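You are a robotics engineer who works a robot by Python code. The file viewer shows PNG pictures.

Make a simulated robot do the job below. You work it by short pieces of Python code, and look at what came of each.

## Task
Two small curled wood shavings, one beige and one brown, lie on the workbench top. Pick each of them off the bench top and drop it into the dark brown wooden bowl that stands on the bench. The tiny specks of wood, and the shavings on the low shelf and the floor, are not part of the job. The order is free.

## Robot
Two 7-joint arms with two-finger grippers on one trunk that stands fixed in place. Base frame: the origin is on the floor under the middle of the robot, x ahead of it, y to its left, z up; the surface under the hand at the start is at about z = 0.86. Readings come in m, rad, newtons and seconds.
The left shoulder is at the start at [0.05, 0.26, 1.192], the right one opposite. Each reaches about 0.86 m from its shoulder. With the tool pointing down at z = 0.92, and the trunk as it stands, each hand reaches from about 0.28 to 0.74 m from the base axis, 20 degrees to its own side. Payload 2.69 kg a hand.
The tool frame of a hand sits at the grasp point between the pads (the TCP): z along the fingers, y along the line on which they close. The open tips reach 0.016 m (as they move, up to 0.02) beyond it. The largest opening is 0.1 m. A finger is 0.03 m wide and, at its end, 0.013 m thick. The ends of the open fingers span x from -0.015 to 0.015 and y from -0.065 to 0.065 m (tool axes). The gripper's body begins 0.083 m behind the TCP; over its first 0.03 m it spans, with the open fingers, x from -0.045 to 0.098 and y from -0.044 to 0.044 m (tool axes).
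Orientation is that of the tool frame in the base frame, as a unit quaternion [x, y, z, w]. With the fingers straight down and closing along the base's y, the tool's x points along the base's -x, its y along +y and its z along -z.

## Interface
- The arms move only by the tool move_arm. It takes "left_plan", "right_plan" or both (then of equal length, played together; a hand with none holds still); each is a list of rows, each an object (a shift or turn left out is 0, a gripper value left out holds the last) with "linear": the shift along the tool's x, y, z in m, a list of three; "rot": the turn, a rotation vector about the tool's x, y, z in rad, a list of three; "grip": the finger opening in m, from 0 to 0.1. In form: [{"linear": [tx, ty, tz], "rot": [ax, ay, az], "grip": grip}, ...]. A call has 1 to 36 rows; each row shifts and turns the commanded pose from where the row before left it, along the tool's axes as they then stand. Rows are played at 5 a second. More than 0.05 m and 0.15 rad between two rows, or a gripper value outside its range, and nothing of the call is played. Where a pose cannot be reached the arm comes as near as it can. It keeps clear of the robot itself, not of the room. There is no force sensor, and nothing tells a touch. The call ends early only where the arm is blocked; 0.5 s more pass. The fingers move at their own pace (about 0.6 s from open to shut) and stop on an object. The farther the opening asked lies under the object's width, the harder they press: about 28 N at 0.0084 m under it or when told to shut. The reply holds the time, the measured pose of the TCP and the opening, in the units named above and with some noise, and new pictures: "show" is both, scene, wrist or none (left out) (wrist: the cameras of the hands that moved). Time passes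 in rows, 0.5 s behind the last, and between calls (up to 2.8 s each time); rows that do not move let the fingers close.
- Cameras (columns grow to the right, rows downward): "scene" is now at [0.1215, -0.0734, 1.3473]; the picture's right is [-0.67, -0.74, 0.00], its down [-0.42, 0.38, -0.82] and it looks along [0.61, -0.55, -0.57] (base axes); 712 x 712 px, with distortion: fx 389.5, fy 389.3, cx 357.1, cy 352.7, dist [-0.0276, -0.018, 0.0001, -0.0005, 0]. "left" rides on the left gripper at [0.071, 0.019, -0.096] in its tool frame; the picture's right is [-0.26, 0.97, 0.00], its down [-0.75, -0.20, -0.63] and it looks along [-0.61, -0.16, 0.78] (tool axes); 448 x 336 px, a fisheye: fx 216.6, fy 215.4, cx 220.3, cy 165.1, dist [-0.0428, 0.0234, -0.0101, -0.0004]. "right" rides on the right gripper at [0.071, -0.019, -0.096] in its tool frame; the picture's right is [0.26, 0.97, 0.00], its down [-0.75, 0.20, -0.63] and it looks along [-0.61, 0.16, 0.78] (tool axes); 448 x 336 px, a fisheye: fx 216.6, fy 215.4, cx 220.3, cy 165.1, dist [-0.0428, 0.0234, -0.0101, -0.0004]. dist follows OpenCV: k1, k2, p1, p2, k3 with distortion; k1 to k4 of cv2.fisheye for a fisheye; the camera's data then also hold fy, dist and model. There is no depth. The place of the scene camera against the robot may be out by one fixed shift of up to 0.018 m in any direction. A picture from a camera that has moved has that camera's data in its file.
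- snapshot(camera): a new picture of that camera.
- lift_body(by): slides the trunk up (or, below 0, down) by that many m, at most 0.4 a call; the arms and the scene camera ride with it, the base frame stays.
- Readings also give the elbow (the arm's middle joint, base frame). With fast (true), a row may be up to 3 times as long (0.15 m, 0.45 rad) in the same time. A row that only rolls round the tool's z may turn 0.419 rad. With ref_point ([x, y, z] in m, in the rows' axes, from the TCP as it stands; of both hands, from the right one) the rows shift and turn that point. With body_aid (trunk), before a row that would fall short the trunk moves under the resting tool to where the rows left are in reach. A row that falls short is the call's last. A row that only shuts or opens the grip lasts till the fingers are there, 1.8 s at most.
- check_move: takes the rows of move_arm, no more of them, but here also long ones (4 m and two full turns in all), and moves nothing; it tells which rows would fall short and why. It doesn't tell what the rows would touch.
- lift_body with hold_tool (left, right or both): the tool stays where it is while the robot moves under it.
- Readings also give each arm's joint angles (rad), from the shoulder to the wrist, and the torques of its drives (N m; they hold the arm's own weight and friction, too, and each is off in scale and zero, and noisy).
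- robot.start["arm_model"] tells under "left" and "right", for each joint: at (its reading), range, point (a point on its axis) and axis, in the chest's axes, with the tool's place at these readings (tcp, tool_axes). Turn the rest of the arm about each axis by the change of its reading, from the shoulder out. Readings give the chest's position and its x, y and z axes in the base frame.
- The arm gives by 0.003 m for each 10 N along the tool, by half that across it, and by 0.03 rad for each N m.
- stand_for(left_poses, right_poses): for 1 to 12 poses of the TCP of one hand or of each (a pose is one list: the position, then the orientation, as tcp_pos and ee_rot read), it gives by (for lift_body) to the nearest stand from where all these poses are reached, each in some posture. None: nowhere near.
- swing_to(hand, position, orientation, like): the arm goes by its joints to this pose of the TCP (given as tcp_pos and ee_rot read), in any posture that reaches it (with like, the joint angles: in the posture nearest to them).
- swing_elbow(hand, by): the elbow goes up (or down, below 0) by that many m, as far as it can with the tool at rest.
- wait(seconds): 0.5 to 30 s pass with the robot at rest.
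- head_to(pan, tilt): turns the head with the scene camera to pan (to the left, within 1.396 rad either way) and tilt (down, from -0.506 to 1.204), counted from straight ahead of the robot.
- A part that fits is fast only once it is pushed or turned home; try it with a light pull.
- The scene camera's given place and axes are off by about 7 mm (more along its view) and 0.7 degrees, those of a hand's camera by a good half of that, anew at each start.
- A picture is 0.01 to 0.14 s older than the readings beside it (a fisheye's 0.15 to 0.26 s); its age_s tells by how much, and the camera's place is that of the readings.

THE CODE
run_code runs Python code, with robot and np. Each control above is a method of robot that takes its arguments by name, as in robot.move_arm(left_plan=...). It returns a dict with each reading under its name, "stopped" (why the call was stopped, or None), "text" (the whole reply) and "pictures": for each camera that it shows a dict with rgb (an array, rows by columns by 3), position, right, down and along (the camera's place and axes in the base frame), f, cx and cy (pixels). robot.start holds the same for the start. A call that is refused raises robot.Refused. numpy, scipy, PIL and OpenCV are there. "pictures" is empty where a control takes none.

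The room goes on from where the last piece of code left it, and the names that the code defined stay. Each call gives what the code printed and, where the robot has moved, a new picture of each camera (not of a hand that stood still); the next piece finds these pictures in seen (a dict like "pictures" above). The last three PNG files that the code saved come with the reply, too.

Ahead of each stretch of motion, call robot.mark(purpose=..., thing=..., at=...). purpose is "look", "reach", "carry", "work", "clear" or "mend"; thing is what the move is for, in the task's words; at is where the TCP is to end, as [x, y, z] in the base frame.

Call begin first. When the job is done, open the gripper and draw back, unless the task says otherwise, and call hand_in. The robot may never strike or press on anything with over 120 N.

Request:
begin()

```text
The code runs in /workdir/runs/start0.
time: 0.0
left_tcp_pos: [0.4448, -0.0042, 1.2055]
left_ee_rot: [-0.002, 1.0, 0.0, -0.001]
left_width: 0.0998
left_joint angles: [2.039, 0.155, -1.52, 1.398, -1.129, 1.761, -1.843]
left_joint torques: [15.91, 2.25, 6.59, -3.25, 0.05, -0.08, 0.04]
left_elbow: [0.3386, 0.291, 1.3407]
right_tcp_pos: [0.341, -0.3884, 1.2262]
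right_ee_rot: [-0.001, 1.0, 0.0, 0.0]
right_width: 0.1002
right_joint angles: [0.017, 2.103, 0.429, 1.951, -0.904, 1.731, -2.592]
right_joint torques: [5.93, 10.34, 5.41, -4.18, 0.14, 0.09, 0.03]
right_elbow: [0.0651, -0.5377, 1.3673]
trunk travel left (down, up): [-0.25, 0.073]
chest position: [0.0007, 0.0002, 1.1916]
chest axes: [[1.0, 0.0002, 0.0], [-0.0002, 1.0, 0.0], [0.0, 0.0, 1.0]]
head pan, tilt: [-0.733, 0.607]
at 0 s; pictures: scene, right, left
```

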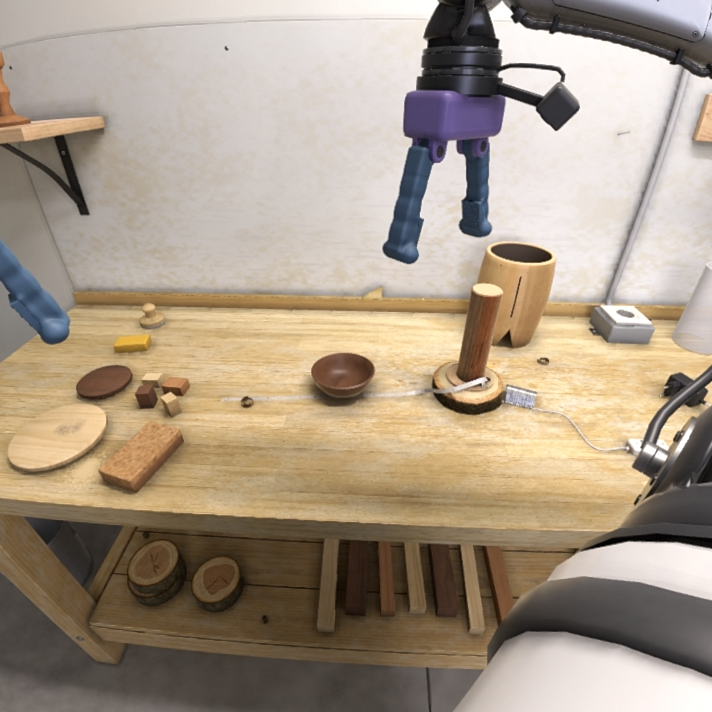

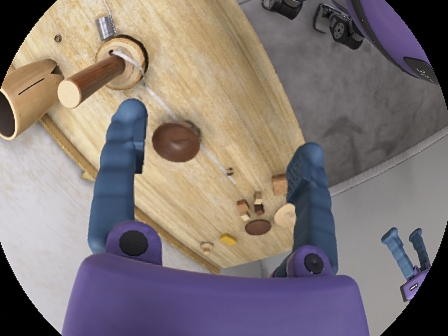

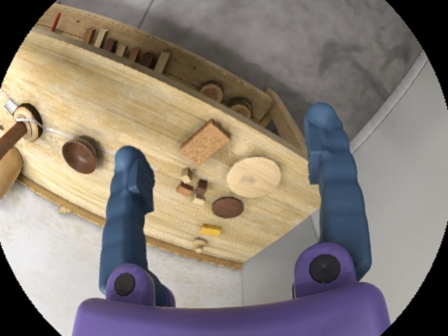

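```python
from PIL import Image
import cv2
print(robot.start.keys())
P=robot.start['pictures']
for k,p in P.items():
    print(k,{a:b for a,b in p.items() if a!='rgb'})
print(robot.start['arm_model'])
def crop(p,box,s,name):
    im=Image.fromarray(p['rgb']).crop(box)
    im=im.resize((im.width*s,im.height*s),Image.BICUBIC); im.save(name)
crop(P['scene'],(180,320,400,440),5,'a.png')
crop(P['scene'],(400,230,712,470),4,'b.png')
crop(P['right'],(0,0,300,260),4,'c.png')
```

```text
dict_keys(['stopped', 'text', 'time', 'left_tcp_pos', 'left_ee_rot', 'left_width', 'left_joint angles', 'left_joint torques', 'left_elbow', 'right_tcp_pos', 'right_ee_rot', 'right_width', 'right_joint angles', 'right_joint torques', 'right_elbow', 'trunk travel left (down, up)', 'chest position', 'chest axes', 'head pan, tilt', 'pictures', 'arm_model'])
scene {'position': array([ 0.1215, -0.0734,  1.3473]), 'right': array([-0.669 , -0.7432,  0.    ]), 'down': array([-0.4239,  0.3816, -0.8214]), 'along': array([ 0.6105, -0.5496, -0.5703]), 'f': 389.5, 'cx': 357.1, 'cy': 352.7, 'fy': 389.3, 'dist': array([-0.0276, -0.018 ,  0.0001, -0.0005,  0.    ]), 'model': 'radial', 'age_s': 0.032}
right {'position': array([ 0.2702, -0.4084,  1.3217]), 'right': array([-0.2595,  0.9657, -0.0011]), 'down': array([0.7505, 0.2024, 0.6291]), 'along': array([ 0.6078,  0.1624, -0.7773]), 'f': 216.6, 'cx': 220.3, 'cy': 165.1, 'fy': 215.4, 'dist': array([-0.0428,  0.0234, -0.0101, -0.0004]), 'model': 'fisheye', 'age_s': 0.232}
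left {'position': array([0.375 , 0.0144, 1.2998]), 'right': array([ 0.2572,  0.9663, -0.0015]), 'down': array([ 0.7502, -0.1987,  0.6307]), 'along': array([ 0.6092, -0.1634, -0.776 ]), 'f': 216.6, 'cx': 220.3, 'cy': 165.1, 'fy': 215.4, 'dist': array([-0.0428,  0.0234, -0.0101, -0.0004]), 'model': 'fisheye', 'age_s': 0.179}
{'left': {'at': [2.03837, 0.15586, -1.52105, 1.39871, -1.12975, 1.76069, -1.84359], 'range': [[-1.15192, 2.96706], [-0.40143, 2.56563], [-2.56563, 2.56563], [0.03491, 2.51327], [-2.86234, 2.86234], [-2.00713, 2.00713], [-3.00197, 3.00197]], 'point': [[0.05, 0.1914, 0.0], [0.05, 0.26, 0.0], [0.1373, 0.2754, 0.0441], [0.3433, 0.2915, 0.1492], [0.3875, 0.2011, 0.177], [0.4452, -0.0046, 0.2181], [0.4452, -0.0046, 0.1631]], 'axis': [[0.0, -1.0, 0.0], [-0.4508, 0.0, 0.8926], [-0.8818, -0.1552, -0.4453], [0.4571, -0.0492, -0.888], [-0.2653, 0.9455, -0.1889], [0.9628, 0.2701, -0.0001], [0.0, 0.0002, 1.0]], 'slides': [False, False, False, False, False, False, False], 'tcp': [0.4452, -0.0047, 0.0131], 'tool_axes': [[-1.0, -0.0007, 0.0], [-0.0007, 1.0, -0.0002], [0.0, -0.0002, -1.0]]}, 'right': {'at': [0.0178, 2.10365, 0.43005, 1.95041, -0.90356, 1.73172, -2.59199], 'range': [[-1.15192, 2.96706], [-0.40143, 2.56563], [-2.56563, 2.56563], [0.03491, 2.51327], [-2.86234, 2.86234], [-2.00713, 2.00713], [-3.00197, 3.00197]], 'point': [[0.05, -0.1914, 0.0], [0.05, -0.26, 0.0], [0.0491, -0.3453, 0.0503], [0.0651, -0.54, 0.1751], [0.1578, -0.5016, 0.2037], [0.3409, -0.3893, 0.2386], [0.3409, -0.3893, 0.1836]], 'axis': [[0.0, -1.0, 0.0], [-0.9998, 0.0, -0.0177], [-0.009, -0.8613, 0.5079], [-0.4307, 0.4618, 0.7754], [0.8415, 0.5159, 0.1602], [-0.5227, 0.8525, 0.0], [0.0, 0.0001, -1.0]], 'slides': [False, False, False, False, False, False, False], 'tcp': [0.3409, -0.3893, 0.0336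], 'tool_axes': [[-1.0, -0.0005, 0.0], [-0.0005, 1.0, 0.0001], [0.0, 0.0001, -1.0]]}}
at 0 s; pictures: a.png, b.png, c.png
```

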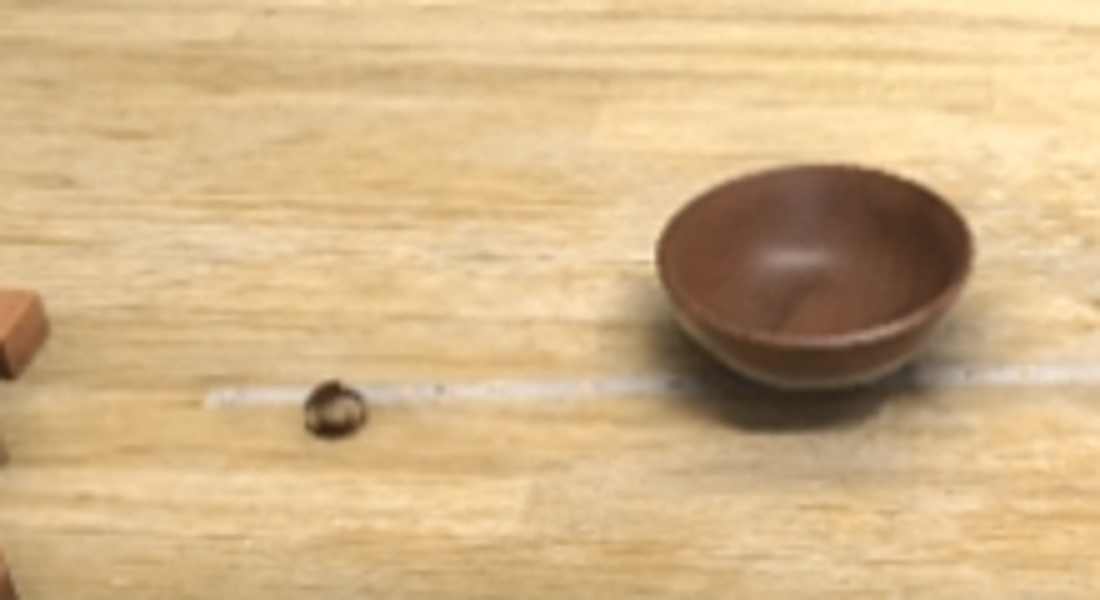

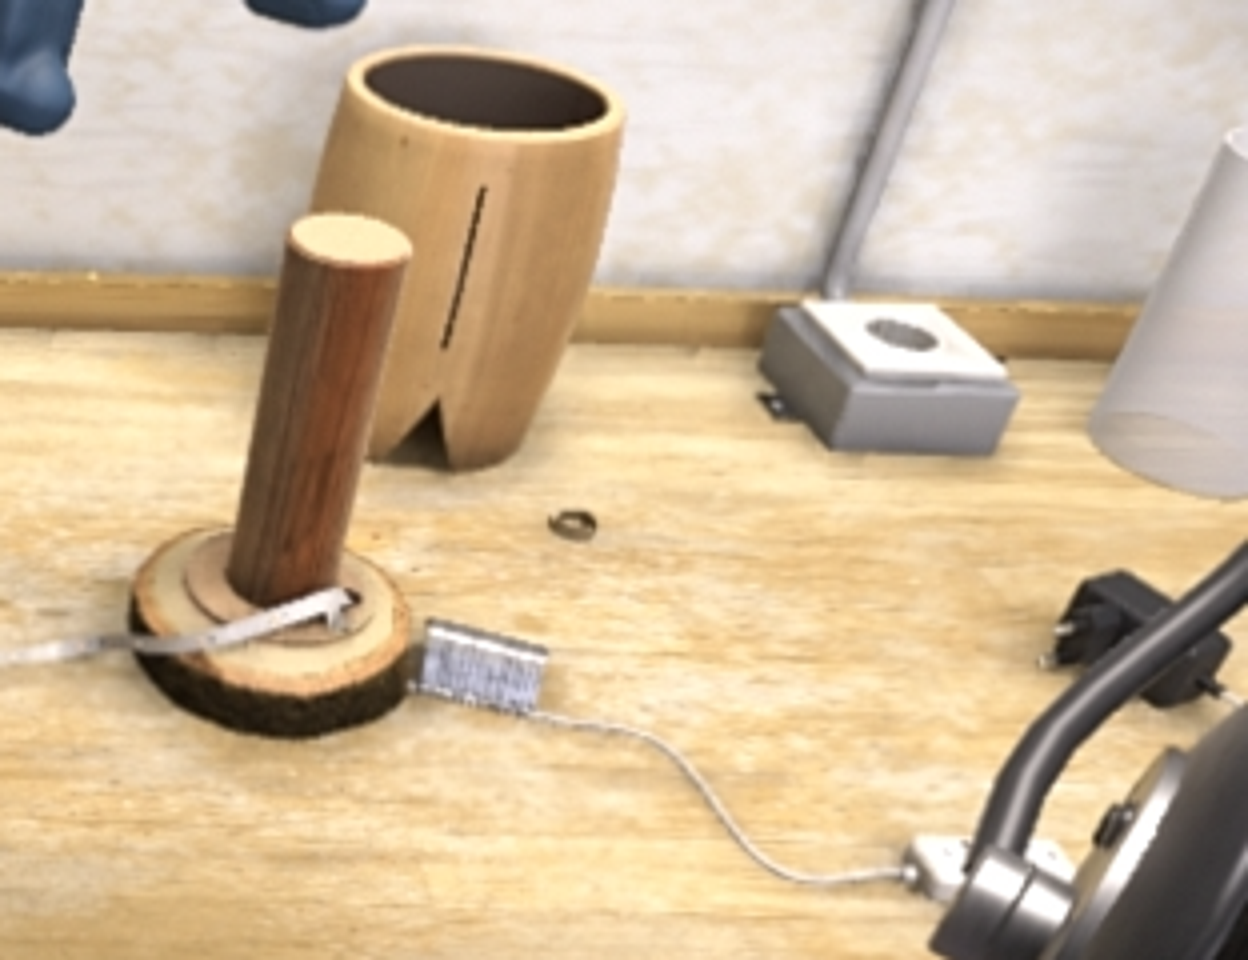

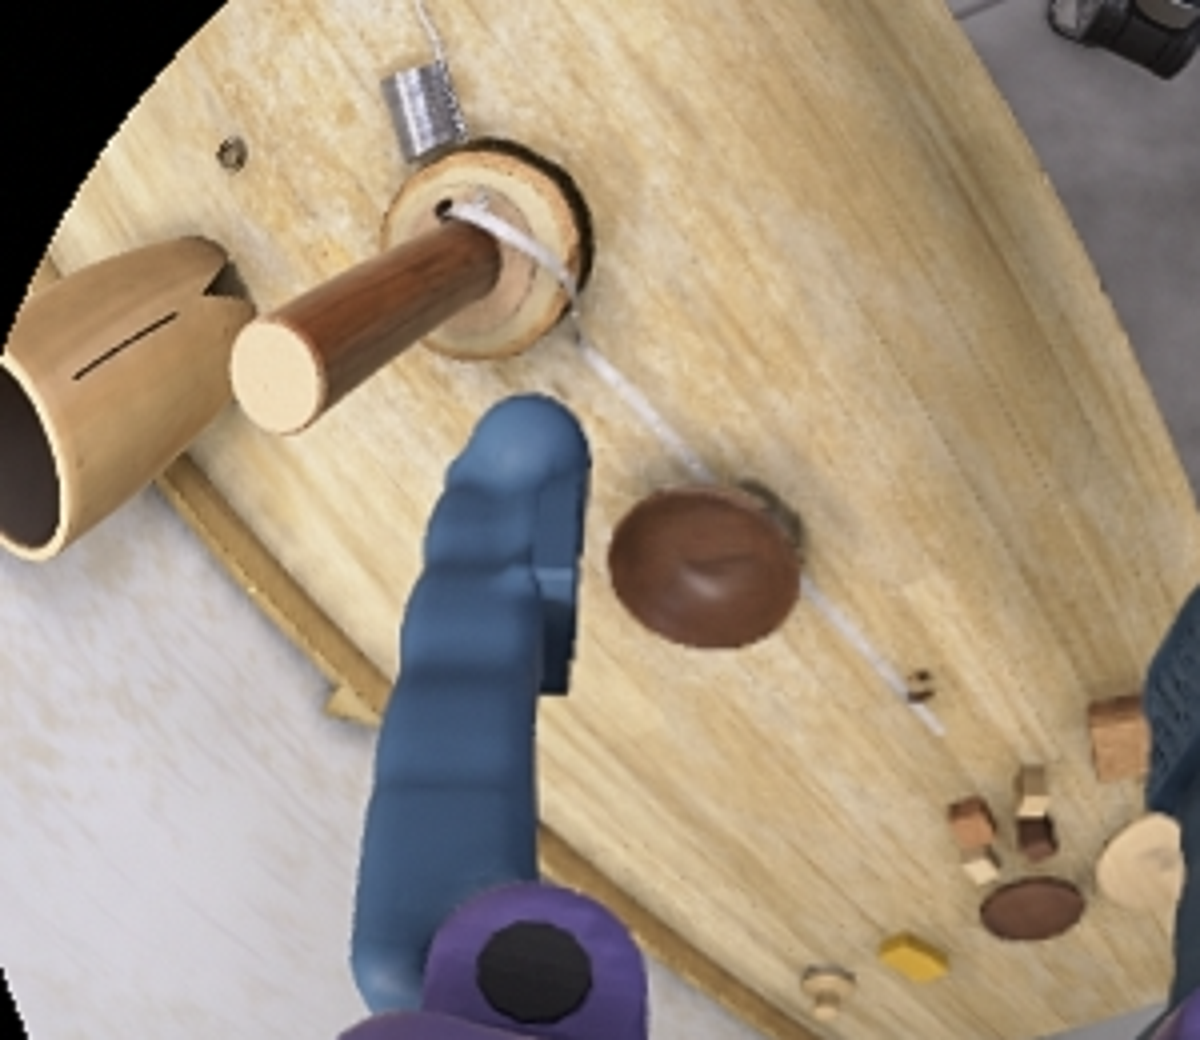

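```python
from scipy.spatial.transform import Rotation as R
def Kmat(p): return np.array([[p['f'],0,p['cx']],[0,p['fy'],p['cy']],[0,0,1.]])
def ray(p,uv):
    pts=np.array(uv,float).reshape(1,1,2)
    if p['model']=='fisheye': n=cv2.fisheye.undistortPoints(pts,Kmat(p),np.array(p['dist']).reshape(4,1))
    else: n=cv2.undistortPoints(pts,Kmat(p),np.array(p['dist']))
    x,y=n.ravel()
    d=x*p['right']+y*p['down']+p['along']; return p['position'],d/np.linalg.norm(d)
def onz(p,uv,z):
    o,d=ray(p,uv); return o+d*(z-o[2])/d[2]
def tri(*obs):
    A=np.zeros((3,3));b=np.zeros(3);rs=[]
    for p,uv in obs:
        o,d=ray(p,uv); M=np.eye(3)-np.outer(d,d);A+=M;b+=M@o;rs.append((o,M))
    x=np.linalg.solve(A,b); return x.round(4),[round(float(np.linalg.norm(M@(x-o))),4) for o,M in rs]
def proj(p,X):
    X=np.atleast_2d(X)-p['position']; c=np.stack([X@p['right'],X@p['down'],X@p['along']],1)
    if p['model']=='fisheye': u,_=cv2.fisheye.projectPoints(c.reshape(-1,1,3),np.zeros(3),np.zeros(3),Kmat(p),np.array(p['dist']).reshape(4,1))
    else: u,_=cv2.projectPoints(c.reshape(-1,1,3),np.zeros(3),np.zeros(3),Kmat(p),np.array(p['dist']))
    return u.reshape(-1,2)
S,Rr,L=P['scene'],P['right'],P['left']
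print('brown',tri((S,(246.6,401.5)),(Rr,(229.5,171.3))), onz(S,(246.6,401.5),.865))
print('beige',tri((S,(542.8,360.7)),(Rr,(57.5,38))),onz(S,(542.8,360.7),.865))
print('bowl',tri((S,(342.6,370.7)),(Rr,(176,141.5)),(L,(79,156))))
print('post top',tri((S,(487,289.5)),(Rr,(69,94))))
print('vase top',onz(S,(521,252),1.05))
print('hole',tri((S,(487.5,379)),(Rr,(111,52))))
print('yellow',tri((S,(132.5,342)),(Rr,(228,239)),(L,(211,231))))
print('plate',tri((S,(104.5,380)),(Rr,(257.5,227)),(L,(227.5,207))))
print('stripend',tri((S,(221.5,400)),(Rr,(235,182.5))))
for n,uv in dict(vase_base_front=(510,346),vase_r=(528,342),lampbaseR=(502,382),lampbaseL=(433,380),conn=(520,397),box=(608,342),boxb=(590,327),shade=(674,338),adapter=(665,395),backedge=(550,316),front=(350,522)).items():
    print(n,onz(S,uv,.86).round(3))
crop(L,(0,60,260,260),4,'c.png')
```

```text
brown (array([ 0.6471, -0.2805,  0.8669]), [0.0053, 0.0053]) [ 0.65675919 -0.28128554  0.865     ]
beige (array([ 0.3414, -0.7833,  0.8841]), [0.0014, 0.0014]) [ 0.3515904 -0.811615   0.865    ]
bowl (array([ 0.5603, -0.437 ,  0.9035]), [0.0074, 0.0045, 0.0041])
post top (array([ 0.3901, -0.5876,  1.0869]), [0.0031, 0.0031])
vase top [ 0.48652889 -0.87898882  1.05      ]
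hole (array([ 0.3657, -0.6064,  0.9165]), [0.0016, 0.0016])
yellow (array([ 0.9901, -0.1839,  0.8727]), [0.0044, 0.0071, 0.0029])
plate (array([ 0.8838, -0.0991,  0.8693]), [0.0072, 0.0057, 0.0019])
stripend (array([ 0.6903, -0.2504,  0.86  ]), [0.0049, 0.0049])
vase_base_front [ 0.432 -0.818  0.86 ]
vase_r [ 0.412 -0.864  0.86 ]
lampbaseR [ 0.374 -0.689  0.86 ]
lampbaseL [ 0.471 -0.592  0.86 ]
conn [ 0.327 -0.674  0.86 ]
box [ 0.286 -1.005  0.86 ]
boxb [ 0.342 -1.043  0.86 ]
shade [ 0.181 -1.149  0.86 ]
adapter [ 0.136 -0.891  0.86 ]
backedge [ 0.435 -1.021  0.86 ]
front [ 0.351 -0.267  0.86 ]
at 0 s; pictures: c.png
```

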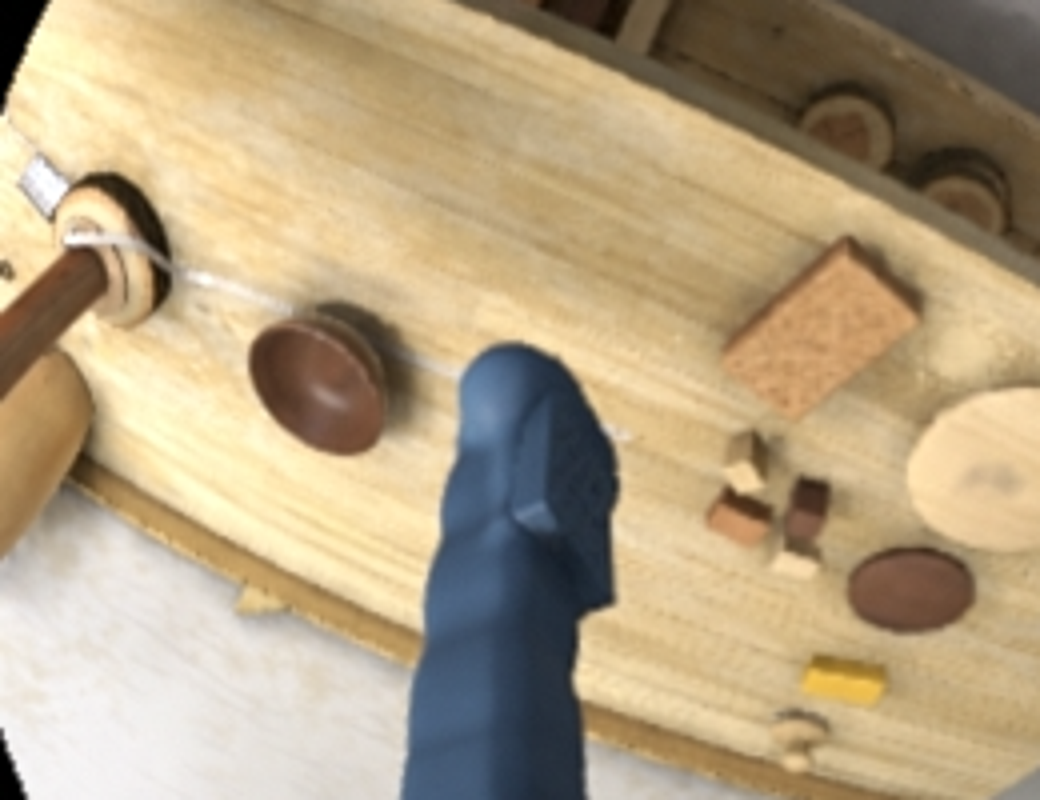

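```python
print('slit top',tri((S,(520.6,276.4)),(Rr,(18.4,94.4))))
print('slit bot',tri((S,(510.6,316.6)),(Rr,(43.9,78.1))))
print('apex',tri((S,(509.1,329.1)),(Rr,(50.6,73.1))))
for z in (1.04,1.06,1.08):
    print(z,[onz(S,uv,z).round(3) for uv in [(487,249),(556,257),(518,242),(522,265)]])
from scipy.spatial.transform import Slerp
from scipy.interpolate import CubicSpline, PchipInterpolator
R0=R.from_quat([0,1,0,0])
def ori(yaw,tilt=0,roll=0):
    # yaw about base z (deg); tilt about tool y: >0 leans the hand's body to the camera side
    return R.from_euler('z',yaw,degrees=True)*R0*R.from_euler('y',-tilt,degrees=True)*R.from_euler('x',roll,degrees=True)
print(ori(-41).as_matrix().round(2), ori(0,20).as_matrix().round(2))
state={'r':robot.start}
def cur(h='right'):
    r=state['r']; return np.array(r[h+'_tcp_pos']),R.from_quat(r[h+'_ee_rot'])
def rows_from(poses,p,Rm,grips=None):
    rows=[]
    for i,(q,Q) in enumerate(poses):
        row={'linear':Rm.inv().apply(q-p).tolist(),'rot':(Rm.inv()*Q).as_rotvec().tolist()}
        if grips is not None and grips[i] is not None: row['grip']=float(grips[i])
        rows.append(row); p,Rm=q,Q
    return rows
def path(wps,start=None,vmax=0.04,wmax=0.12,nmin=3,grip=None):
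    p,Rm=start or cur()
    Ps=np.array([p]+[np.array(w[0],float) for w in wps]); Rs=R.concatenate([Rm]+[w[1] for w in wps])
    d=[max(np.linalg.norm(Ps[i+1]-Ps[i])/vmax,(Rs[i].inv()*Rs[i+1]).magnitude()/wmax,1e-3) for i in range(len(wps))]
    t=np.r_[0,np.cumsum(d)]
    sp=PchipInterpolator(t,Ps) if len(wps)>1 else (lambda s:Ps[0]+(Ps[1]-Ps[0])*s/t[-1])
    sl=Slerp(t,Rs)
    n=max(nmin,int(np.ceil(t[-1]))+2)
    while True:
        w=np.minimum(1,np.minimum(np.arange(1,n+1),np.arange(n,0,-1))/3.)
        s=np.clip(np.cumsum(w)/w.sum()*t[-1],0,t[-1])
        poses=[(np.array(sp(x)),sl(x)) for x in s]
        g=None
        if grip is not None:
            g0=state['r']['right_width']; g=[grip]+[None]*(n-1)
        rows=rows_from(poses,p,Rm,g)
        if all(np.linalg.norm(r['linear'])<=min(.049,vmax*1.2) and np.linalg.norm(r['rot'])<.148 for r in rows): return rows,poses
        n+=1
def go(rows,show='both'):
    r=robot.move_arm(right_plan=rows,show=show); state['r']=r
    print(r['stopped'],r['right_tcp_pos'],r['right_ee_rot'],r['right_width'],'elbow',r['right_elbow'],'chest',r['chest position'],'t',r['time'])
    return r
rows,poses=path([([0.64,-0.272,0.97],ori(-41)),([0.65,-0.28,0.88],ori(-41))])
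print(len(rows),robot.check_move(right_plan=rows)['text'])
for tl in (0,10,20,30):
    print(tl,robot.stand_for(right_poses=[[0.35,-0.81,0.88]+ori(-61,tl).as_quat().tolist(),[0.35,-0.81,0.98]+ori(-61,tl).as_quat().tolist()]))
```

```text
slit top (array([ 0.4165, -0.7519,  1.0529]), [0.0019, 0.0019])
slit bot (array([ 0.4181, -0.7569,  0.9643]), [0.0022, 0.0022])
apex (array([ 0.4173, -0.7625,  0.9332]), [0.002, 0.002])
1.04 [array([ 0.56 , -0.864,  1.04 ]), array([ 0.432, -0.937,  1.04 ]), array([ 0.538, -0.963,  1.04 ]), array([ 0.459, -0.837,  1.04 ])]
1.06 [array([ 0.531, -0.813,  1.06 ]), array([ 0.412, -0.881,  1.06 ]), array([ 0.511, -0.905,  1.06 ]), array([ 0.437, -0.787,  1.06 ])]
1.08 [array([ 0.503, -0.761,  1.08 ]), array([ 0.392, -0.825,  1.08 ]), array([ 0.484, -0.847,  1.08 ]), array([ 0.415, -0.738,  1.08 ])]
[[-0.75  0.66  0.  ]
 [ 0.66  0.75  0.  ]
 [ 0.    0.   -1.  ]] [[-0.94  0.    0.34]
 [ 0.    1.    0.  ]
 [-0.34  0.   -0.94]]
16 right hand would fall short: row 10, 11, 12, 13, 14, 15, 16 (row 10: joint 1, 2 at its end (1 is at the shoulder); short by 0.023 m and 0.035 rad; another posture of the arm reaches the last pose; with body_aid the robot looks for a place from which the rows are in reach)
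0 {'stopped': None, 'text': 'by: None', 'by': None, 'pictures': {}}
10 {'stopped': None, 'text': 'by: 0.0', 'by': 0.0, 'pictures': {}}
20 {'stopped': None, 'text': 'by: 0.0', 'by': 0.0, 'pictures': {}}
30 {'stopped': None, 'text': 'by: -0.1', 'by': -0.1, 'pictures': {}}
at 0 s; pictures: scene
```

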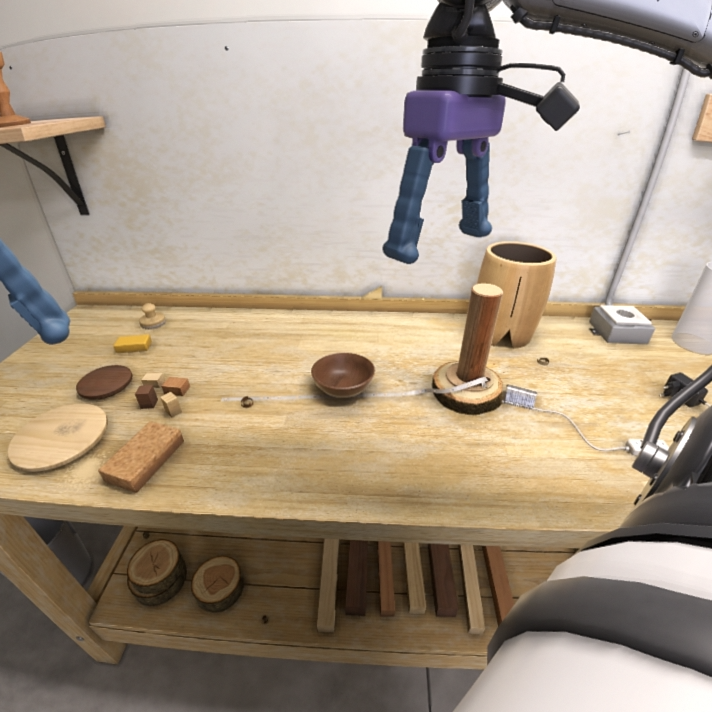

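```python
from scipy.optimize import least_squares
AM=robot.start['arm_model']['right']
q0=np.array(AM['at']); lim=np.array(AM['range'])
def fk(q,chest=np.array([0.0007,0.0002,1.1916])):
    Rm=np.eye(3);t=np.zeros(3);pts=[]
    for i in range(7):
        a=np.array(AM['axis'][i]);a=a/np.linalg.norm(a);p=np.array(AM['point'][i])
        pts.append(Rm@p+t+chest)
        Ri=R.from_rotvec(a*(q[i]-q0[i])).as_matrix()
        t=t+Rm@(p-Ri@p);Rm=Rm@Ri
    return Rm@np.array(AM['tcp'])+t+chest,R.from_matrix(Rm@np.array(AM['tool_axes']).T),np.array(pts)
def ik(p,Q,seed,chest=np.array([0.0007,0.0002,1.1916]),w=0.003):
    def f(q):
        a,B,_=fk(q,chest); return np.r_[a-p,0.3*(B*Q.inv()).as_rotvec(),w*(q-seed)]
    s=least_squares(f,np.clip(seed,lim[:,0]+.03,lim[:,1]-.03),bounds=(lim[:,0]+.02,lim[:,1]-.02))
    return s.x,np.linalg.norm(f(s.x)[:6])
np.set_printoptions(precision=3,suppress=True,linewidth=160)
print(fk(q0)[2])
rng=np.random.default_rng(0)
for name,p,Q in [('brown',[.65,-.28,.88],ori(-41)),('brown hi',[.64,-.275,.97],ori(-41)),('bowl',[.56,-.437,.95],ori(-41)),('beige10',[.35,-.80,.885],ori(-61,10))]:
    print(name)
    for seed in [q0,np.array([2.039, 0.155, 1.52, 1.398, 1.129, 1.761, 1.843]),np.array([1.2,.5,1,1,-1,1.5,0]),np.array([1.2,.5,-1,1,1,1.5,0]),np.array([1.2,.5,0,1,0,-1.5,0])]:
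        q,e=ik(np.array(p),Q,seed); print('  ',q,round(e,4),fk(q)[2][3])
q=q0
for p,Q in poses:
    q,e=ik(p,Q,q); print(p,q,round(e,4),fk(q)[2][3])
```

```text
[[ 0.051 -0.191  1.192]
 [ 0.051 -0.26   1.192]
 [ 0.05  -0.345  1.242]
 [ 0.066 -0.54   1.367]
 [ 0.159 -0.501  1.395]
 [ 0.342 -0.389  1.43 ]
 [ 0.342 -0.389  1.375]]
brown
   [-1.132  2.546  0.608  1.437 -1.041  0.839 -1.926] 0.0941 [ 0.311 -0.436  1.295]
   [ 1.694 -0.381  2.183  1.188  1.383  1.076  2.982] 0.0666 [ 0.362 -0.152  1.219]
   [ 1.736 -0.208  2.546  0.845  0.73   1.06  -2.744] 0.0003 [ 0.374 -0.203  1.229]
   [ 1.648  0.369 -2.238  0.847 -1.061  1.161 -2.081] 0.0001 [ 0.364 -0.364  1.203]
   [ 0.979  0.01   0.059  0.847 -0.044 -1.825  0.663] 0.0 [ 0.336 -0.264  1.024]
brown hi
   [-1.132  2.546  0.8    1.342 -1.076  1.099 -1.917] 0.0546 [ 0.311 -0.433  1.298]
   [ 1.891 -0.381  2.233  1.262  1.248  1.174  2.982] 0.0713 [ 0.351 -0.152  1.278]
   [ 1.264 -0.381  0.946  0.996  2.098  1.812 -2.884] 0.0004 [ 0.352 -0.152  1.108]
   [ 1.794  0.454 -2.126  0.999 -1.144  1.313 -1.993] 0.0001 [ 0.35  -0.389  1.249]
   [ 1.098  0.245 -0.424  0.998  0.536 -1.987  0.941] 0.0002 [ 0.346 -0.332  1.061]
bowl
   [-1.033  2.43   0.444  1.307 -0.894  1.037 -2.258] 0.0001 [ 0.279 -0.469  1.307]
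   [ 1.638 -0.293  1.791  1.307  1.455  1.394  2.861] 0.0 [ 0.372 -0.183  1.209]
   [ 0.958  0.014  0.566  1.193  2.629  1.987 -2.982] 0.0341 [ 0.33  -0.275  1.016]
   [ 1.669  0.963 -1.841  1.306 -1.466  1.403 -2.099] 0.0001 [ 0.255 -0.52   1.206]
   [ 0.873  0.682 -0.39   1.306  0.816 -1.987  0.848] 0.0001 [ 0.263 -0.462  1.038]
beige10
   [ 0.077  1.412 -0.159  0.989 -1.749  1.265 -2.612] 0.0002 [ 0.075 -0.585  1.138]
   [1.526 0.596 1.911 0.988 1.518 1.137 2.604] 0.0001 [ 0.313 -0.461  1.173]
   [-0.893  1.672  0.376  0.993  1.835 -1.025  0.52 ] 0.0007 [ 0.094 -0.587  1.203]
   [ 0.952  1.521 -1.284  0.988  1.64  -1.128  0.537] 0.0001 [ 0.083 -0.588  1.176]
   [ 0.534  0.774  0.814  0.987  0.042 -1.72   0.021] 0.0001 [ 0.177 -0.501  1.004]
[ 0.356 -0.381  1.222] [-0.042  2.147  0.449  1.926 -0.892  1.687 -2.579] 0.0 [ 0.077 -0.532  1.378]
[ 0.384 -0.368  1.213] [-0.155  2.224  0.479  1.874 -0.876  1.606 -2.552] 0.0 [ 0.1   -0.516  1.394]
[ 0.424 -0.35   1.198] [-0.302  2.326  0.514  1.789 -0.852  1.51  -2.509] 0.0 [ 0.137 -0.493  1.409]
[ 0.461 -0.334  1.18 ] [-0.43   2.416  0.54   1.698 -0.831  1.436 -2.466] 0.0 [ 0.172 -0.471  1.415]
[ 0.494 -0.32   1.161] [-0.546  2.495  0.558  1.605 -0.811  1.379 -2.425] 0.0 [ 0.205 -0.45   1.413]
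[ 0.525 -0.308  1.139] [-0.667  2.546  0.605  1.511 -0.821  1.351 -2.367] 0.0 [ 0.236 -0.436  1.401]
[ 0.552 -0.297  1.116] [-0.823  2.546  0.741  1.417 -0.913  1.375 -2.273] 0.0 [ 0.267 -0.434  1.372]
[ 0.576 -0.289  1.092] [-0.984  2.546  0.896  1.326 -1.026  1.412 -2.185] 0.0 [ 0.292 -0.432  1.337]
[ 0.597 -0.282  1.066] [-1.132  2.546  1.048  1.254 -1.145  1.442 -2.106] 0.0026 [ 0.311 -0.431  1.303]
[ 0.614 -0.277  1.039] [-1.132  2.546  0.974  1.279 -1.123  1.336 -2.051] 0.0199 [ 0.311 -0.431  1.301]
[ 0.627 -0.274  1.012] [-1.132  2.546  0.904  1.305 -1.104  1.236 -1.995] 0.0356 [ 0.311 -0.432  1.3  ]
[ 0.637 -0.272  0.983] [-1.132  2.546  0.835  1.334 -1.087  1.14  -1.937] 0.0496 [ 0.311 -0.433  1.299]
[ 0.643 -0.272  0.953] [-1.132  2.546  0.767  1.364 -1.072  1.047 -1.912] 0.0628 [ 0.311 -0.434  1.298]
[ 0.648 -0.275  0.918] [-1.132  2.546  0.688  1.399 -1.055  0.943 -1.919] 0.078 [ 0.311 -0.435  1.297]
[ 0.65  -0.278  0.893] [-1.132  2.546  0.634  1.424 -1.045  0.872 -1.924] 0.0888 [ 0.311 -0.435  1.296]
[ 0.65 -0.28  0.88] [-1.132  2.546  0.608  1.437 -1.041  0.838 -1.926] 0.0941 [ 0.311 -0.436  1.295]
at 0 s; pictures: none, as the robot has not moved
```

```python
pg=np.array([.638,-.272,.97]);Qg=ori(-41)
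for seed in ([1.794,0.454,-2.126,0.999,-1.144,1.313,-1.993],[1.5,0.5,-1.6,1,-1.5,1.4,-2.1],[1.3,0.5,-1.2,1,-1.9,1.5,-2.2]):
    qg,e=ik(pg,Qg,np.array(seed)); print(qg,e)
    for s in np.linspace(0,1,9):
        a,B,pts=fk(q0+(qg-q0)*s); print('  ',a,B.as_matrix()[:,2],pts[3])
```

```text
[ 1.798  0.455 -2.127  1.014 -1.145  1.31  -1.981] 1.9289807990683102e-06
   [ 0.342 -0.389  1.225] [-0.  0. -1.] [ 0.066 -0.54   1.367]
   [ 0.358 -0.449  1.189] [ 0.064  0.25  -0.966] [ 0.044 -0.572  1.301]
   [ 0.383 -0.476  1.129] [ 0.1    0.458 -0.883] [ 0.052 -0.588  1.232]
   [ 0.422 -0.461  1.06 ] [ 0.082  0.604 -0.793] [ 0.088 -0.588  1.173]
   [ 0.466 -0.411  1.   ] [ 0.009  0.674 -0.739] [ 0.145 -0.572  1.135]
   [ 0.508 -0.346  0.956] [-0.088  0.654 -0.751] [ 0.211 -0.541  1.125]
   [ 0.544 -0.29   0.932] [-0.157  0.532 -0.832] [ 0.274 -0.498  1.144]
   [ 0.585 -0.263  0.931] [-0.139  0.307 -0.941] [ 0.323 -0.447  1.188]
   [ 0.638 -0.272  0.97 ] [-0.  0. -1.] [ 0.349 -0.39   1.25 ]
[ 1.576  0.519 -1.641  1.014 -1.531  1.516 -1.932] 1.057398599278766e-05
   [ 0.342 -0.389  1.225] [-0.  0. -1.] [ 0.066 -0.54   1.367]
   [ 0.359 -0.454  1.198] [ 0.081  0.187 -0.979] [ 0.046 -0.57   1.305]
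   [ 0.383 -0.494  1.146] [ 0.127  0.345 -0.93 ] [ 0.052 -0.587  1.239]
   [ 0.417 -0.498  1.081] [ 0.125  0.464 -0.877] [ 0.082 -0.589  1.18 ]
   [ 0.462 -0.467  1.019] [ 0.074  0.532 -0.844] [ 0.131 -0.576  1.136]
   [ 0.508 -0.413  0.973] [-0.004  0.529 -0.848] [ 0.191 -0.549  1.115]
   [ 0.552 -0.352  0.947] [-0.072  0.44  -0.895] [ 0.254 -0.51   1.119]
   [ 0.594 -0.302  0.944] [-0.083  0.258 -0.962] [ 0.308 -0.462  1.146]
   [ 0.638 -0.272  0.97 ] [-0.  0. -1.] [ 0.347 -0.406  1.192]
[ 1.368  0.491 -1.2    1.014 -1.869  1.704 -1.956] 1.3895759522319973e-05
   [ 0.342 -0.389  1.225] [-0.  0. -1.] [ 0.066 -0.54   1.367]
   [ 0.361 -0.458  1.205] [ 0.096  0.142 -0.985] [ 0.049 -0.57   1.305]
   [ 0.384 -0.506  1.158] [ 0.151  0.262 -0.953] [ 0.054 -0.587  1.239]
   [ 0.416 -0.522  1.096] [ 0.156  0.356 -0.921] [ 0.081 -0.589  1.178]
   [ 0.458 -0.504  1.034] [ 0.118  0.417 -0.901] [ 0.127 -0.575  1.129]
   [ 0.507 -0.458  0.985] [ 0.049  0.424 -0.904] [ 0.184 -0.548  1.099]
   [ 0.554 -0.396  0.956] [-0.019  0.36  -0.933] [ 0.245 -0.508  1.092]
   [ 0.598 -0.33   0.95 ] [-0.047  0.216 -0.975] [ 0.301 -0.458  1.106]
   [ 0.638 -0.272  0.97 ] [-0.  0. -1.] [ 0.346 -0.399  1.138]
at 0 s; pictures: none, as the robot has not moved
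```

```python
def armpts(q,chest=np.array([0.0007,0.0002,1.1916])):
    a,B,pts=fk(q,chest); out=[]
    for s in np.linspace(0,1,8): out.append((pts[1]+(pts[3]-pts[1])*s,.06)); out.append((pts[3]+(pts[5]-pts[3])*s,.055))
    for z in (-.2,-.16): out.append((a+B.apply([0,0,z]),.05))
    for x in (-.02,.02):
        for y in (-.022,.022): out.append((a+B.apply([x,y,-.1]),.03))
    out.append((a+B.apply([.08,-.019,-.105]),.03))
    for z in (0,-.03,-.06):
        for y in(-.04,.04): out.append((a+B.apply([0,y,z]),.018))
    return out
def cyl(p,c,r,top):
    dr=max(0,np.hypot(p[0]-c[0],p[1]-c[1])-r);dz=max(0,p[2]-top);return np.hypot(dr,dz)
def clear(q,c=(.395,-.595),r=.03,top=1.09): return min(cyl(p,c,r,top)-rr for p,rr in armpts(q))
for pg in ([.62,-.265,1.05],[.61,-.26,1.10],[.60,-.26,1.14],[.58,-.27,1.17]):
  for seed in ([1.9,0.45,-2.126,0.999,-1.144,1.313,-1.993],[1.7,0.5,-1.7,1,-1.5,1.5,-2.1]):
    qg,e=ik(np.array(pg),Qg,np.array(seed))
    ss=np.linspace(0,1,21)
    print(pg,qg,round(e,4),'clr',round(min(clear(q0+(qg-q0)*s) for s in ss),3),'minz',round(min(fk(q0+(qg-q0)*s)[0][2] for s in ss),3),fk(qg)[2][3])
```

```text
[0.62, -0.265, 1.05] [ 1.961  0.487 -2.128  1.114 -1.097  1.415 -1.934] 0.0 clr 0.028 minz 0.998 [ 0.332 -0.399  1.296]
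[0.62, -0.265, 1.05] [ 1.745  0.554 -1.692  1.114 -1.426  1.61  -1.872] 0.0 clr 0.025 minz 1.009 [ 0.338 -0.416  1.239]
[0.61, -0.26, 1.1] [ 2.044  0.49  -2.108  1.128 -1.069  1.498 -1.919] 0.0 clr 0.042 minz 1.035 [ 0.322 -0.4    1.319]
[0.61, -0.26, 1.1] [ 1.823  0.553 -1.67   1.128 -1.392  1.693 -1.85 ] 0.0 clr 0.033 minz 1.045 [ 0.333 -0.416  1.262]
[0.6, -0.26, 1.14] [ 2.109  0.495 -2.092  1.131 -1.047  1.567 -1.916] 0.0 clr 0.052 minz 1.061 [ 0.312 -0.401  1.336]
[0.6, -0.26, 1.14] [ 1.886  0.555 -1.652  1.13  -1.364  1.762 -1.841] 0.0 clr 0.04 minz 1.07 [ 0.328 -0.417  1.28 ]
[0.58, -0.27, 1.17] [ 2.181  0.543 -2.086  1.193 -1.035  1.616 -1.9  ] 0.0 clr 0.061 minz 1.084 [ 0.295 -0.415  1.35 ]
[0.58, -0.27, 1.17] [ 1.942  0.604 -1.639  1.193 -1.337  1.816 -1.818] 0.0 clr 0.049 minz 1.093 [ 0.315 -0.431  1.293]
at 0 s; pictures: none, as the robot has not moved
```

```python
ss=np.linspace(0,1,21)
for pg in ([.60,-.26,1.14],[.60,-.24,1.16],[.59,-.25,1.18]):
  for seed in ([2.1,0.45,-2.126,1.1,-1.1,1.5,-1.9],[2.2,0.35,-2.4,1.1,-.8,1.4,-2.0],[2.2,0.2,-2.5,1.1,-.5,1.3,-2.1]):
    qg,e=ik(np.array(pg),Qg,np.array(seed))
    cl=[clear(q0+(qg-q0)*s) for s in ss]
    print(pg,qg,round(e,4),'clr',round(min(cl),3),ss[np.argmin(cl)],'minz',round(min(fk(q0+(qg-q0)*s)[0][2] for s in ss),3),fk(qg)[2][3])
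```

```text
[0.6, -0.26, 1.14] [ 2.115  0.492 -2.104  1.131 -1.038  1.562 -1.919] 0.0 clr 0.052 0.4 minz 1.061 [ 0.312 -0.4    1.338]
[0.6, -0.26, 1.14] [ 2.244  0.397 -2.403  1.131 -0.791  1.439 -2.014] 0.0 clr 0.046 0.5 minz 1.05 [ 0.302 -0.375  1.373]
[0.6, -0.26, 1.14] [ 2.295  0.336 -2.546  1.131 -0.658  1.387 -2.074] 0.0 clr 0.039 0.5 minz 1.043 [ 0.298 -0.358  1.388]
[0.6, -0.24, 1.16] [ 2.131  0.443 -2.085  1.091 -1.016  1.599 -1.901] 0.0 clr 0.054 0.4 minz 1.07 [ 0.315 -0.385  1.346]
[0.6, -0.24, 1.16] [ 2.257  0.352 -2.382  1.091 -0.768  1.481 -1.996] 0.0 clr 0.045 0.5 minz 1.061 [ 0.303 -0.361  1.379]
[0.6, -0.24, 1.16] [ 2.314  0.284 -2.546  1.091 -0.615  1.424 -2.066] 0.0 clr 0.039 0.5 minz 1.054 [ 0.297 -0.342  1.396]
[0.59, -0.25, 1.18] [ 2.173  0.471 -2.082  1.113 -1.009  1.633 -1.905] 0.0 clr 0.059 0.4 minz 1.084 [ 0.305 -0.394  1.354]
[0.59, -0.25, 1.18] [ 2.302  0.379 -2.382  1.113 -0.765  1.513 -2.002] 0.0 clr 0.053 0.5 minz 1.075 [ 0.292 -0.369  1.389]
[0.59, -0.25, 1.18] [ 2.361  0.311 -2.546  1.113 -0.617  1.456 -2.072] 0.0 clr 0.046 0.5 minz 1.068 [ 0.286 -0.35   1.405]
at 0 s; pictures: none, as the robot has not moved
```

```python
pg=np.array([.595,-.255,1.18])
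qg,e=ik(pg,Qg,np.array([2.1,0.45,-2.126,1.1,-1.1,1.5,-1.9]))
robot.mark(purpose='reach',thing='brown wood shaving',at=[0.65,-0.28,0.882])
r=robot.swing_to(hand='right',position=pg.tolist(),orientation=Qg.as_quat().tolist(),like=qg.tolist()); state['r']=r
print(r['text'])
```

```text
time: 4.7
left_tcp_pos: [0.4447, -0.0043, 1.2055]
left_ee_rot: [-0.001, 1.0, 0.0, -0.001]
left_width: 0.0998
left_joint angles: [2.037, 0.155, -1.517, 1.398, -1.133, 1.765, -1.843]
left_joint torques: [15.48, 2.75, 6.65, -3.04, 0.06, -0.07, 0.06]
left_elbow: [0.3419, 0.2934, 1.3395]
right_tcp_pos: [0.5948, -0.255, 1.18]
right_ee_rot: [0.35, 0.937, 0.001, -0.001]
right_width: 0.1002
right_joint angles: [2.126, 0.48, -2.005, 1.077, -1.068, 1.672, -1.913]
right_joint torques: [17.76, -1.41, 5.67, -3.32, 0.1, 0.05, 0.04]
right_elbow: [0.3108, -0.3945, 1.3392]
trunk travel left (down, up): [-0.25, 0.073]
chest position: [0.0001, -0.0014, 1.191]
chest axes: [[1.0, 0.0, 0.0001], [0.0, 1.0, 0.0001], [-0.0001, -0.0001, 1.0]]
head pan, tilt: [-0.733, 0.607]
at 5 s; pictures: scene, right
```

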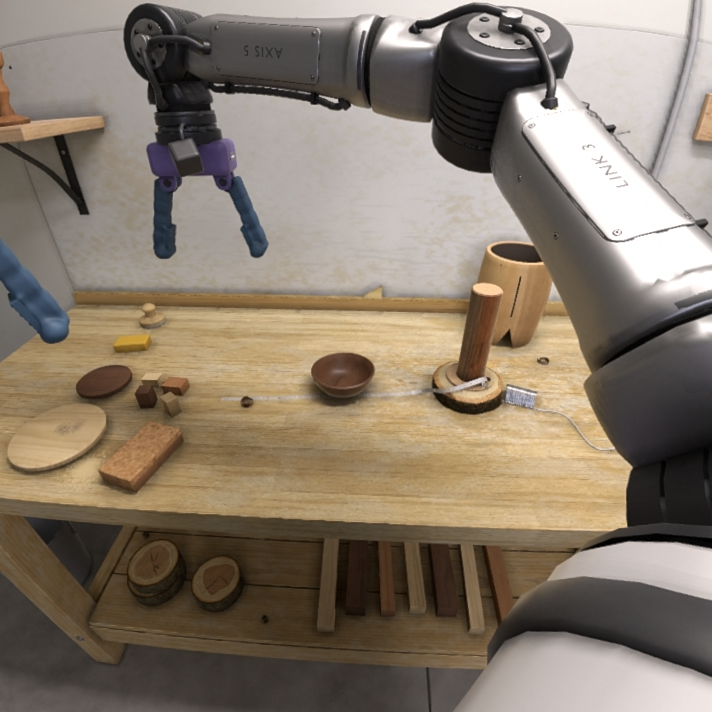

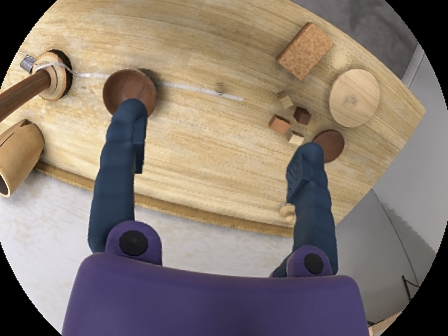

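```python
R1=seen['right'];S1=seen['scene']
print({a:b for a,b in R1.items() if a!='rgb'})
crop(R1,(170,60,320,160),7,'a.png')
crop(R1,(0,30,170,210),6,'b.png')
crop(Rr,(200,150,300,250),8,'c.png')
```

```text
{'position': array([ 0.529, -0.223,  1.277]), 'right': array([0.437, 0.899, 0.003]), 'down': array([ 0.7  , -0.342,  0.626]), 'along': array([ 0.564, -0.272, -0.779]), 'f': 216.6, 'cx': 220.3, 'cy': 165.1, 'fy': 215.4, 'dist': array([-0.043,  0.023, -0.01 , -0.   ]), 'model': 'fisheye', 'age_s': 0.221}
at 5 s; pictures: a.png, b.png, c.png
```

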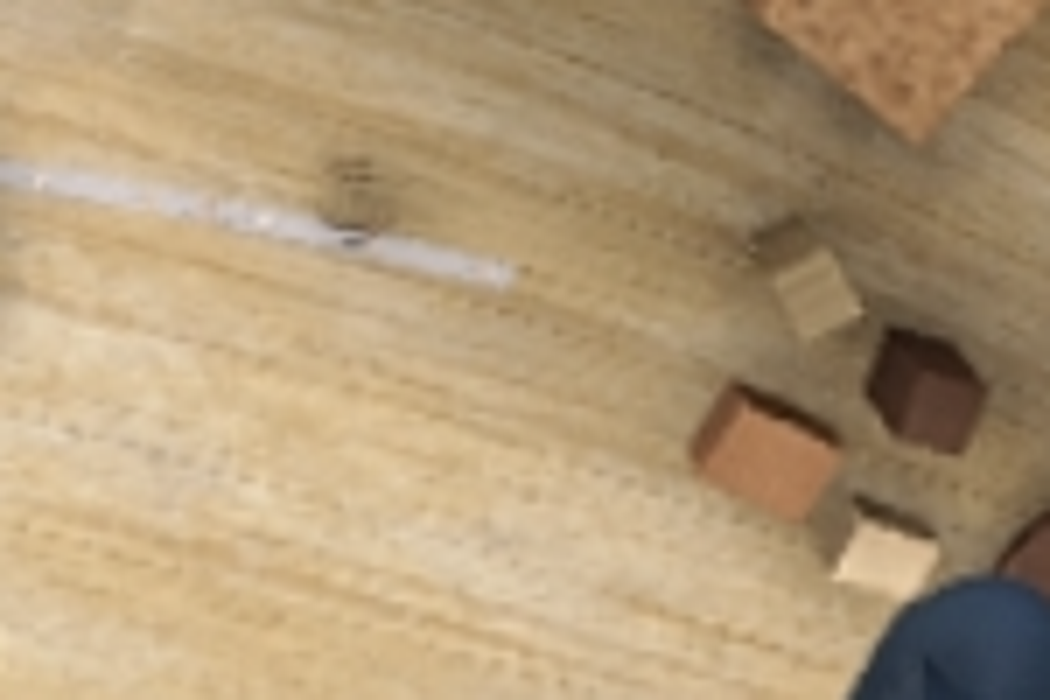

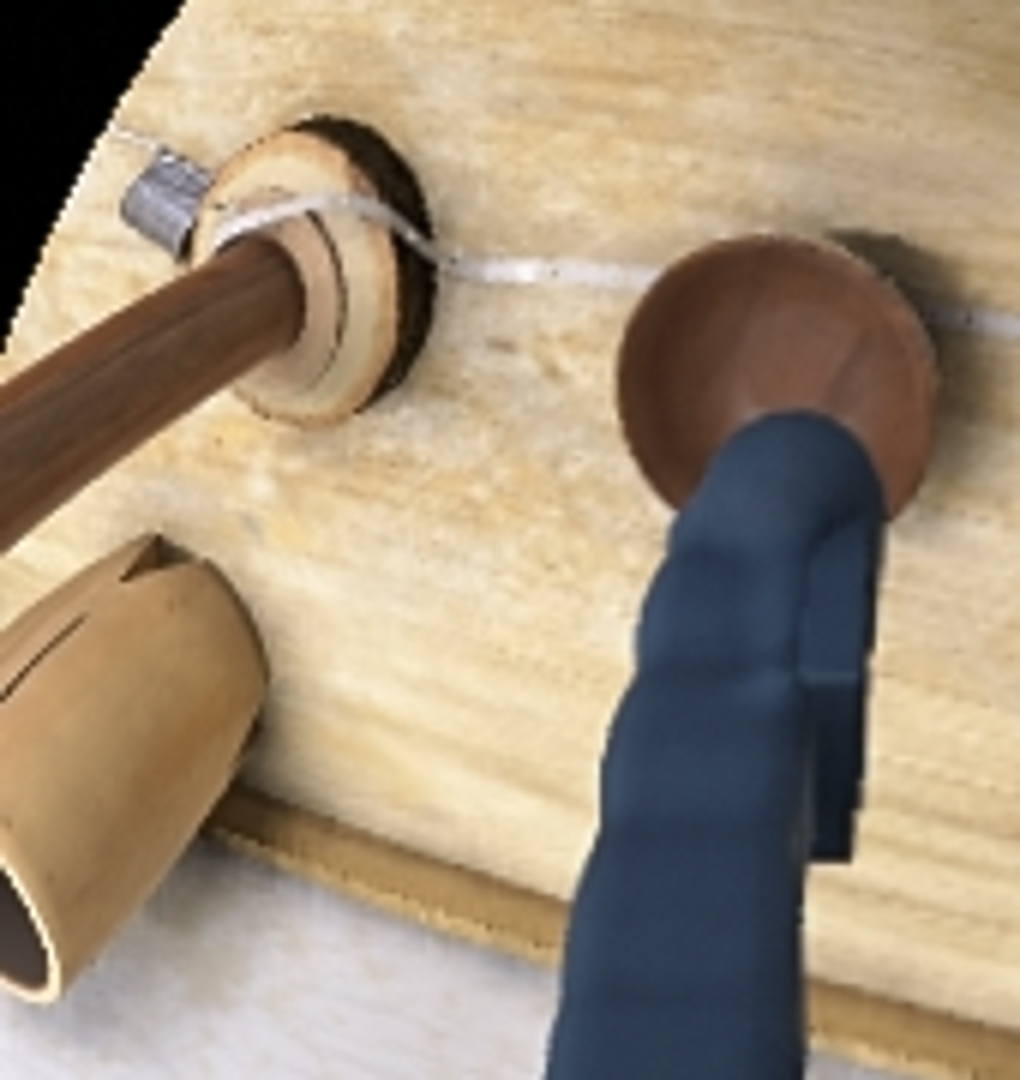

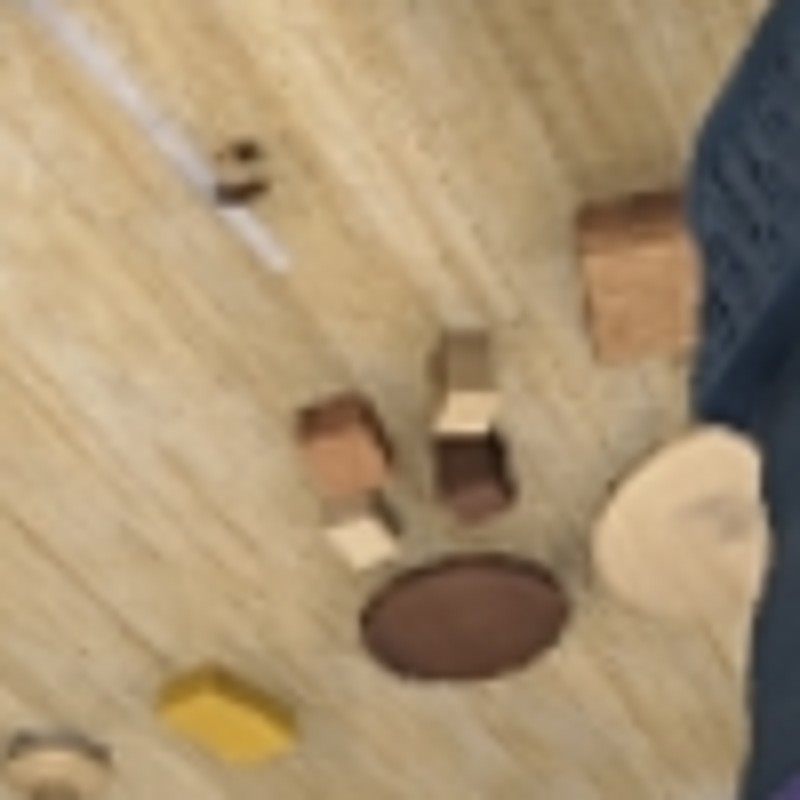

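```python
def px(box0,s,uv): return (box0[0]+(uv[0]+.5)/s-.5, box0[1]+(uv[1]+.5)/s-.5)
print('brown',tri((R1,px((170,60),7,(352,202))),(Rr,px((200,150),8,(240,173)))))
print('stripend',tri((R1,px((170,60),7,(514,277))),(Rr,px((200,150),8,(284,268)))))
print('orange top',tri((R1,px((170,60),7,(768,462))),(Rr,px((200,150),8,(345,460)))))
print('pale top',tri((R1,px((170,60),7,(886,556))),(Rr,px((200,150),8,(362,540)))))
print('apex',tri((R1,px((0,30),6,(121,581))),(Rr,(50.6,73.1))),tri((R1,px((0,30),6,(121,581))),(S,(509.1,329.1))))
print('slitbot',tri((R1,px((0,30),6,(84,617))),(Rr,(43.9,78.1))),tri((R1,px((0,30),6,(84,617))),(S,(510.6,316.6))))
print('bowl',tri((R1,px((0,30),6,(778,395))),(Rr,(176,141.5))))
for uv in [(0,172),(200,207),(514,277)]: print(onz(R1,px((170,60),7,uv),.86))
```

```text
brown (array([ 0.653, -0.281,  0.854]), [0.0029, 0.0029])
stripend (array([ 0.698, -0.25 ,  0.849]), [0.002, 0.002])
orange top (array([ 0.779, -0.199,  0.869]), [0.0026, 0.0026])
pale top (array([ 0.831, -0.172,  0.867]), [0.0021, 0.0021])
apex (array([ 0.428, -0.793,  0.903]), [0.0016, 0.0016]) (array([ 0.431, -0.785,  0.914]), [0.004, 0.004])
slitbot (array([ 0.429, -0.788,  0.935]), [0.0019, 0.0019]) (array([ 0.432, -0.781,  0.946]), [0.0036, 0.0036])
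bowl (array([ 0.568, -0.442,  0.887]), [0.0021, 0.0021])
[ 0.597 -0.368  0.86 ]
[ 0.635 -0.322  0.86 ]
[ 0.695 -0.25   0.86 ]
at 5 s; pictures: none, as the robot has not moved
```

```python
rows,poses=path([([0.646,-0.277,0.955],ori(-41))],grip=0.05)
print(len(rows),robot.check_move(right_plan=rows)['text'])
r=go(rows)
R2=robot.snapshot(camera='right')['pictures']['right']; T2=cur()
crop(R2,(120,20,330,190),5,'a.png')
```

```text
8 every row is in reach
None [0.6474, -0.2748, 0.9549] [0.348, 0.937, -0.001, 0.001] 0.05 elbow [0.3537, -0.3827, 1.2326] chest [0.0002, -0.0013, 1.1915] t 6.8
at 7 s; pictures: scene, right, a.png
```

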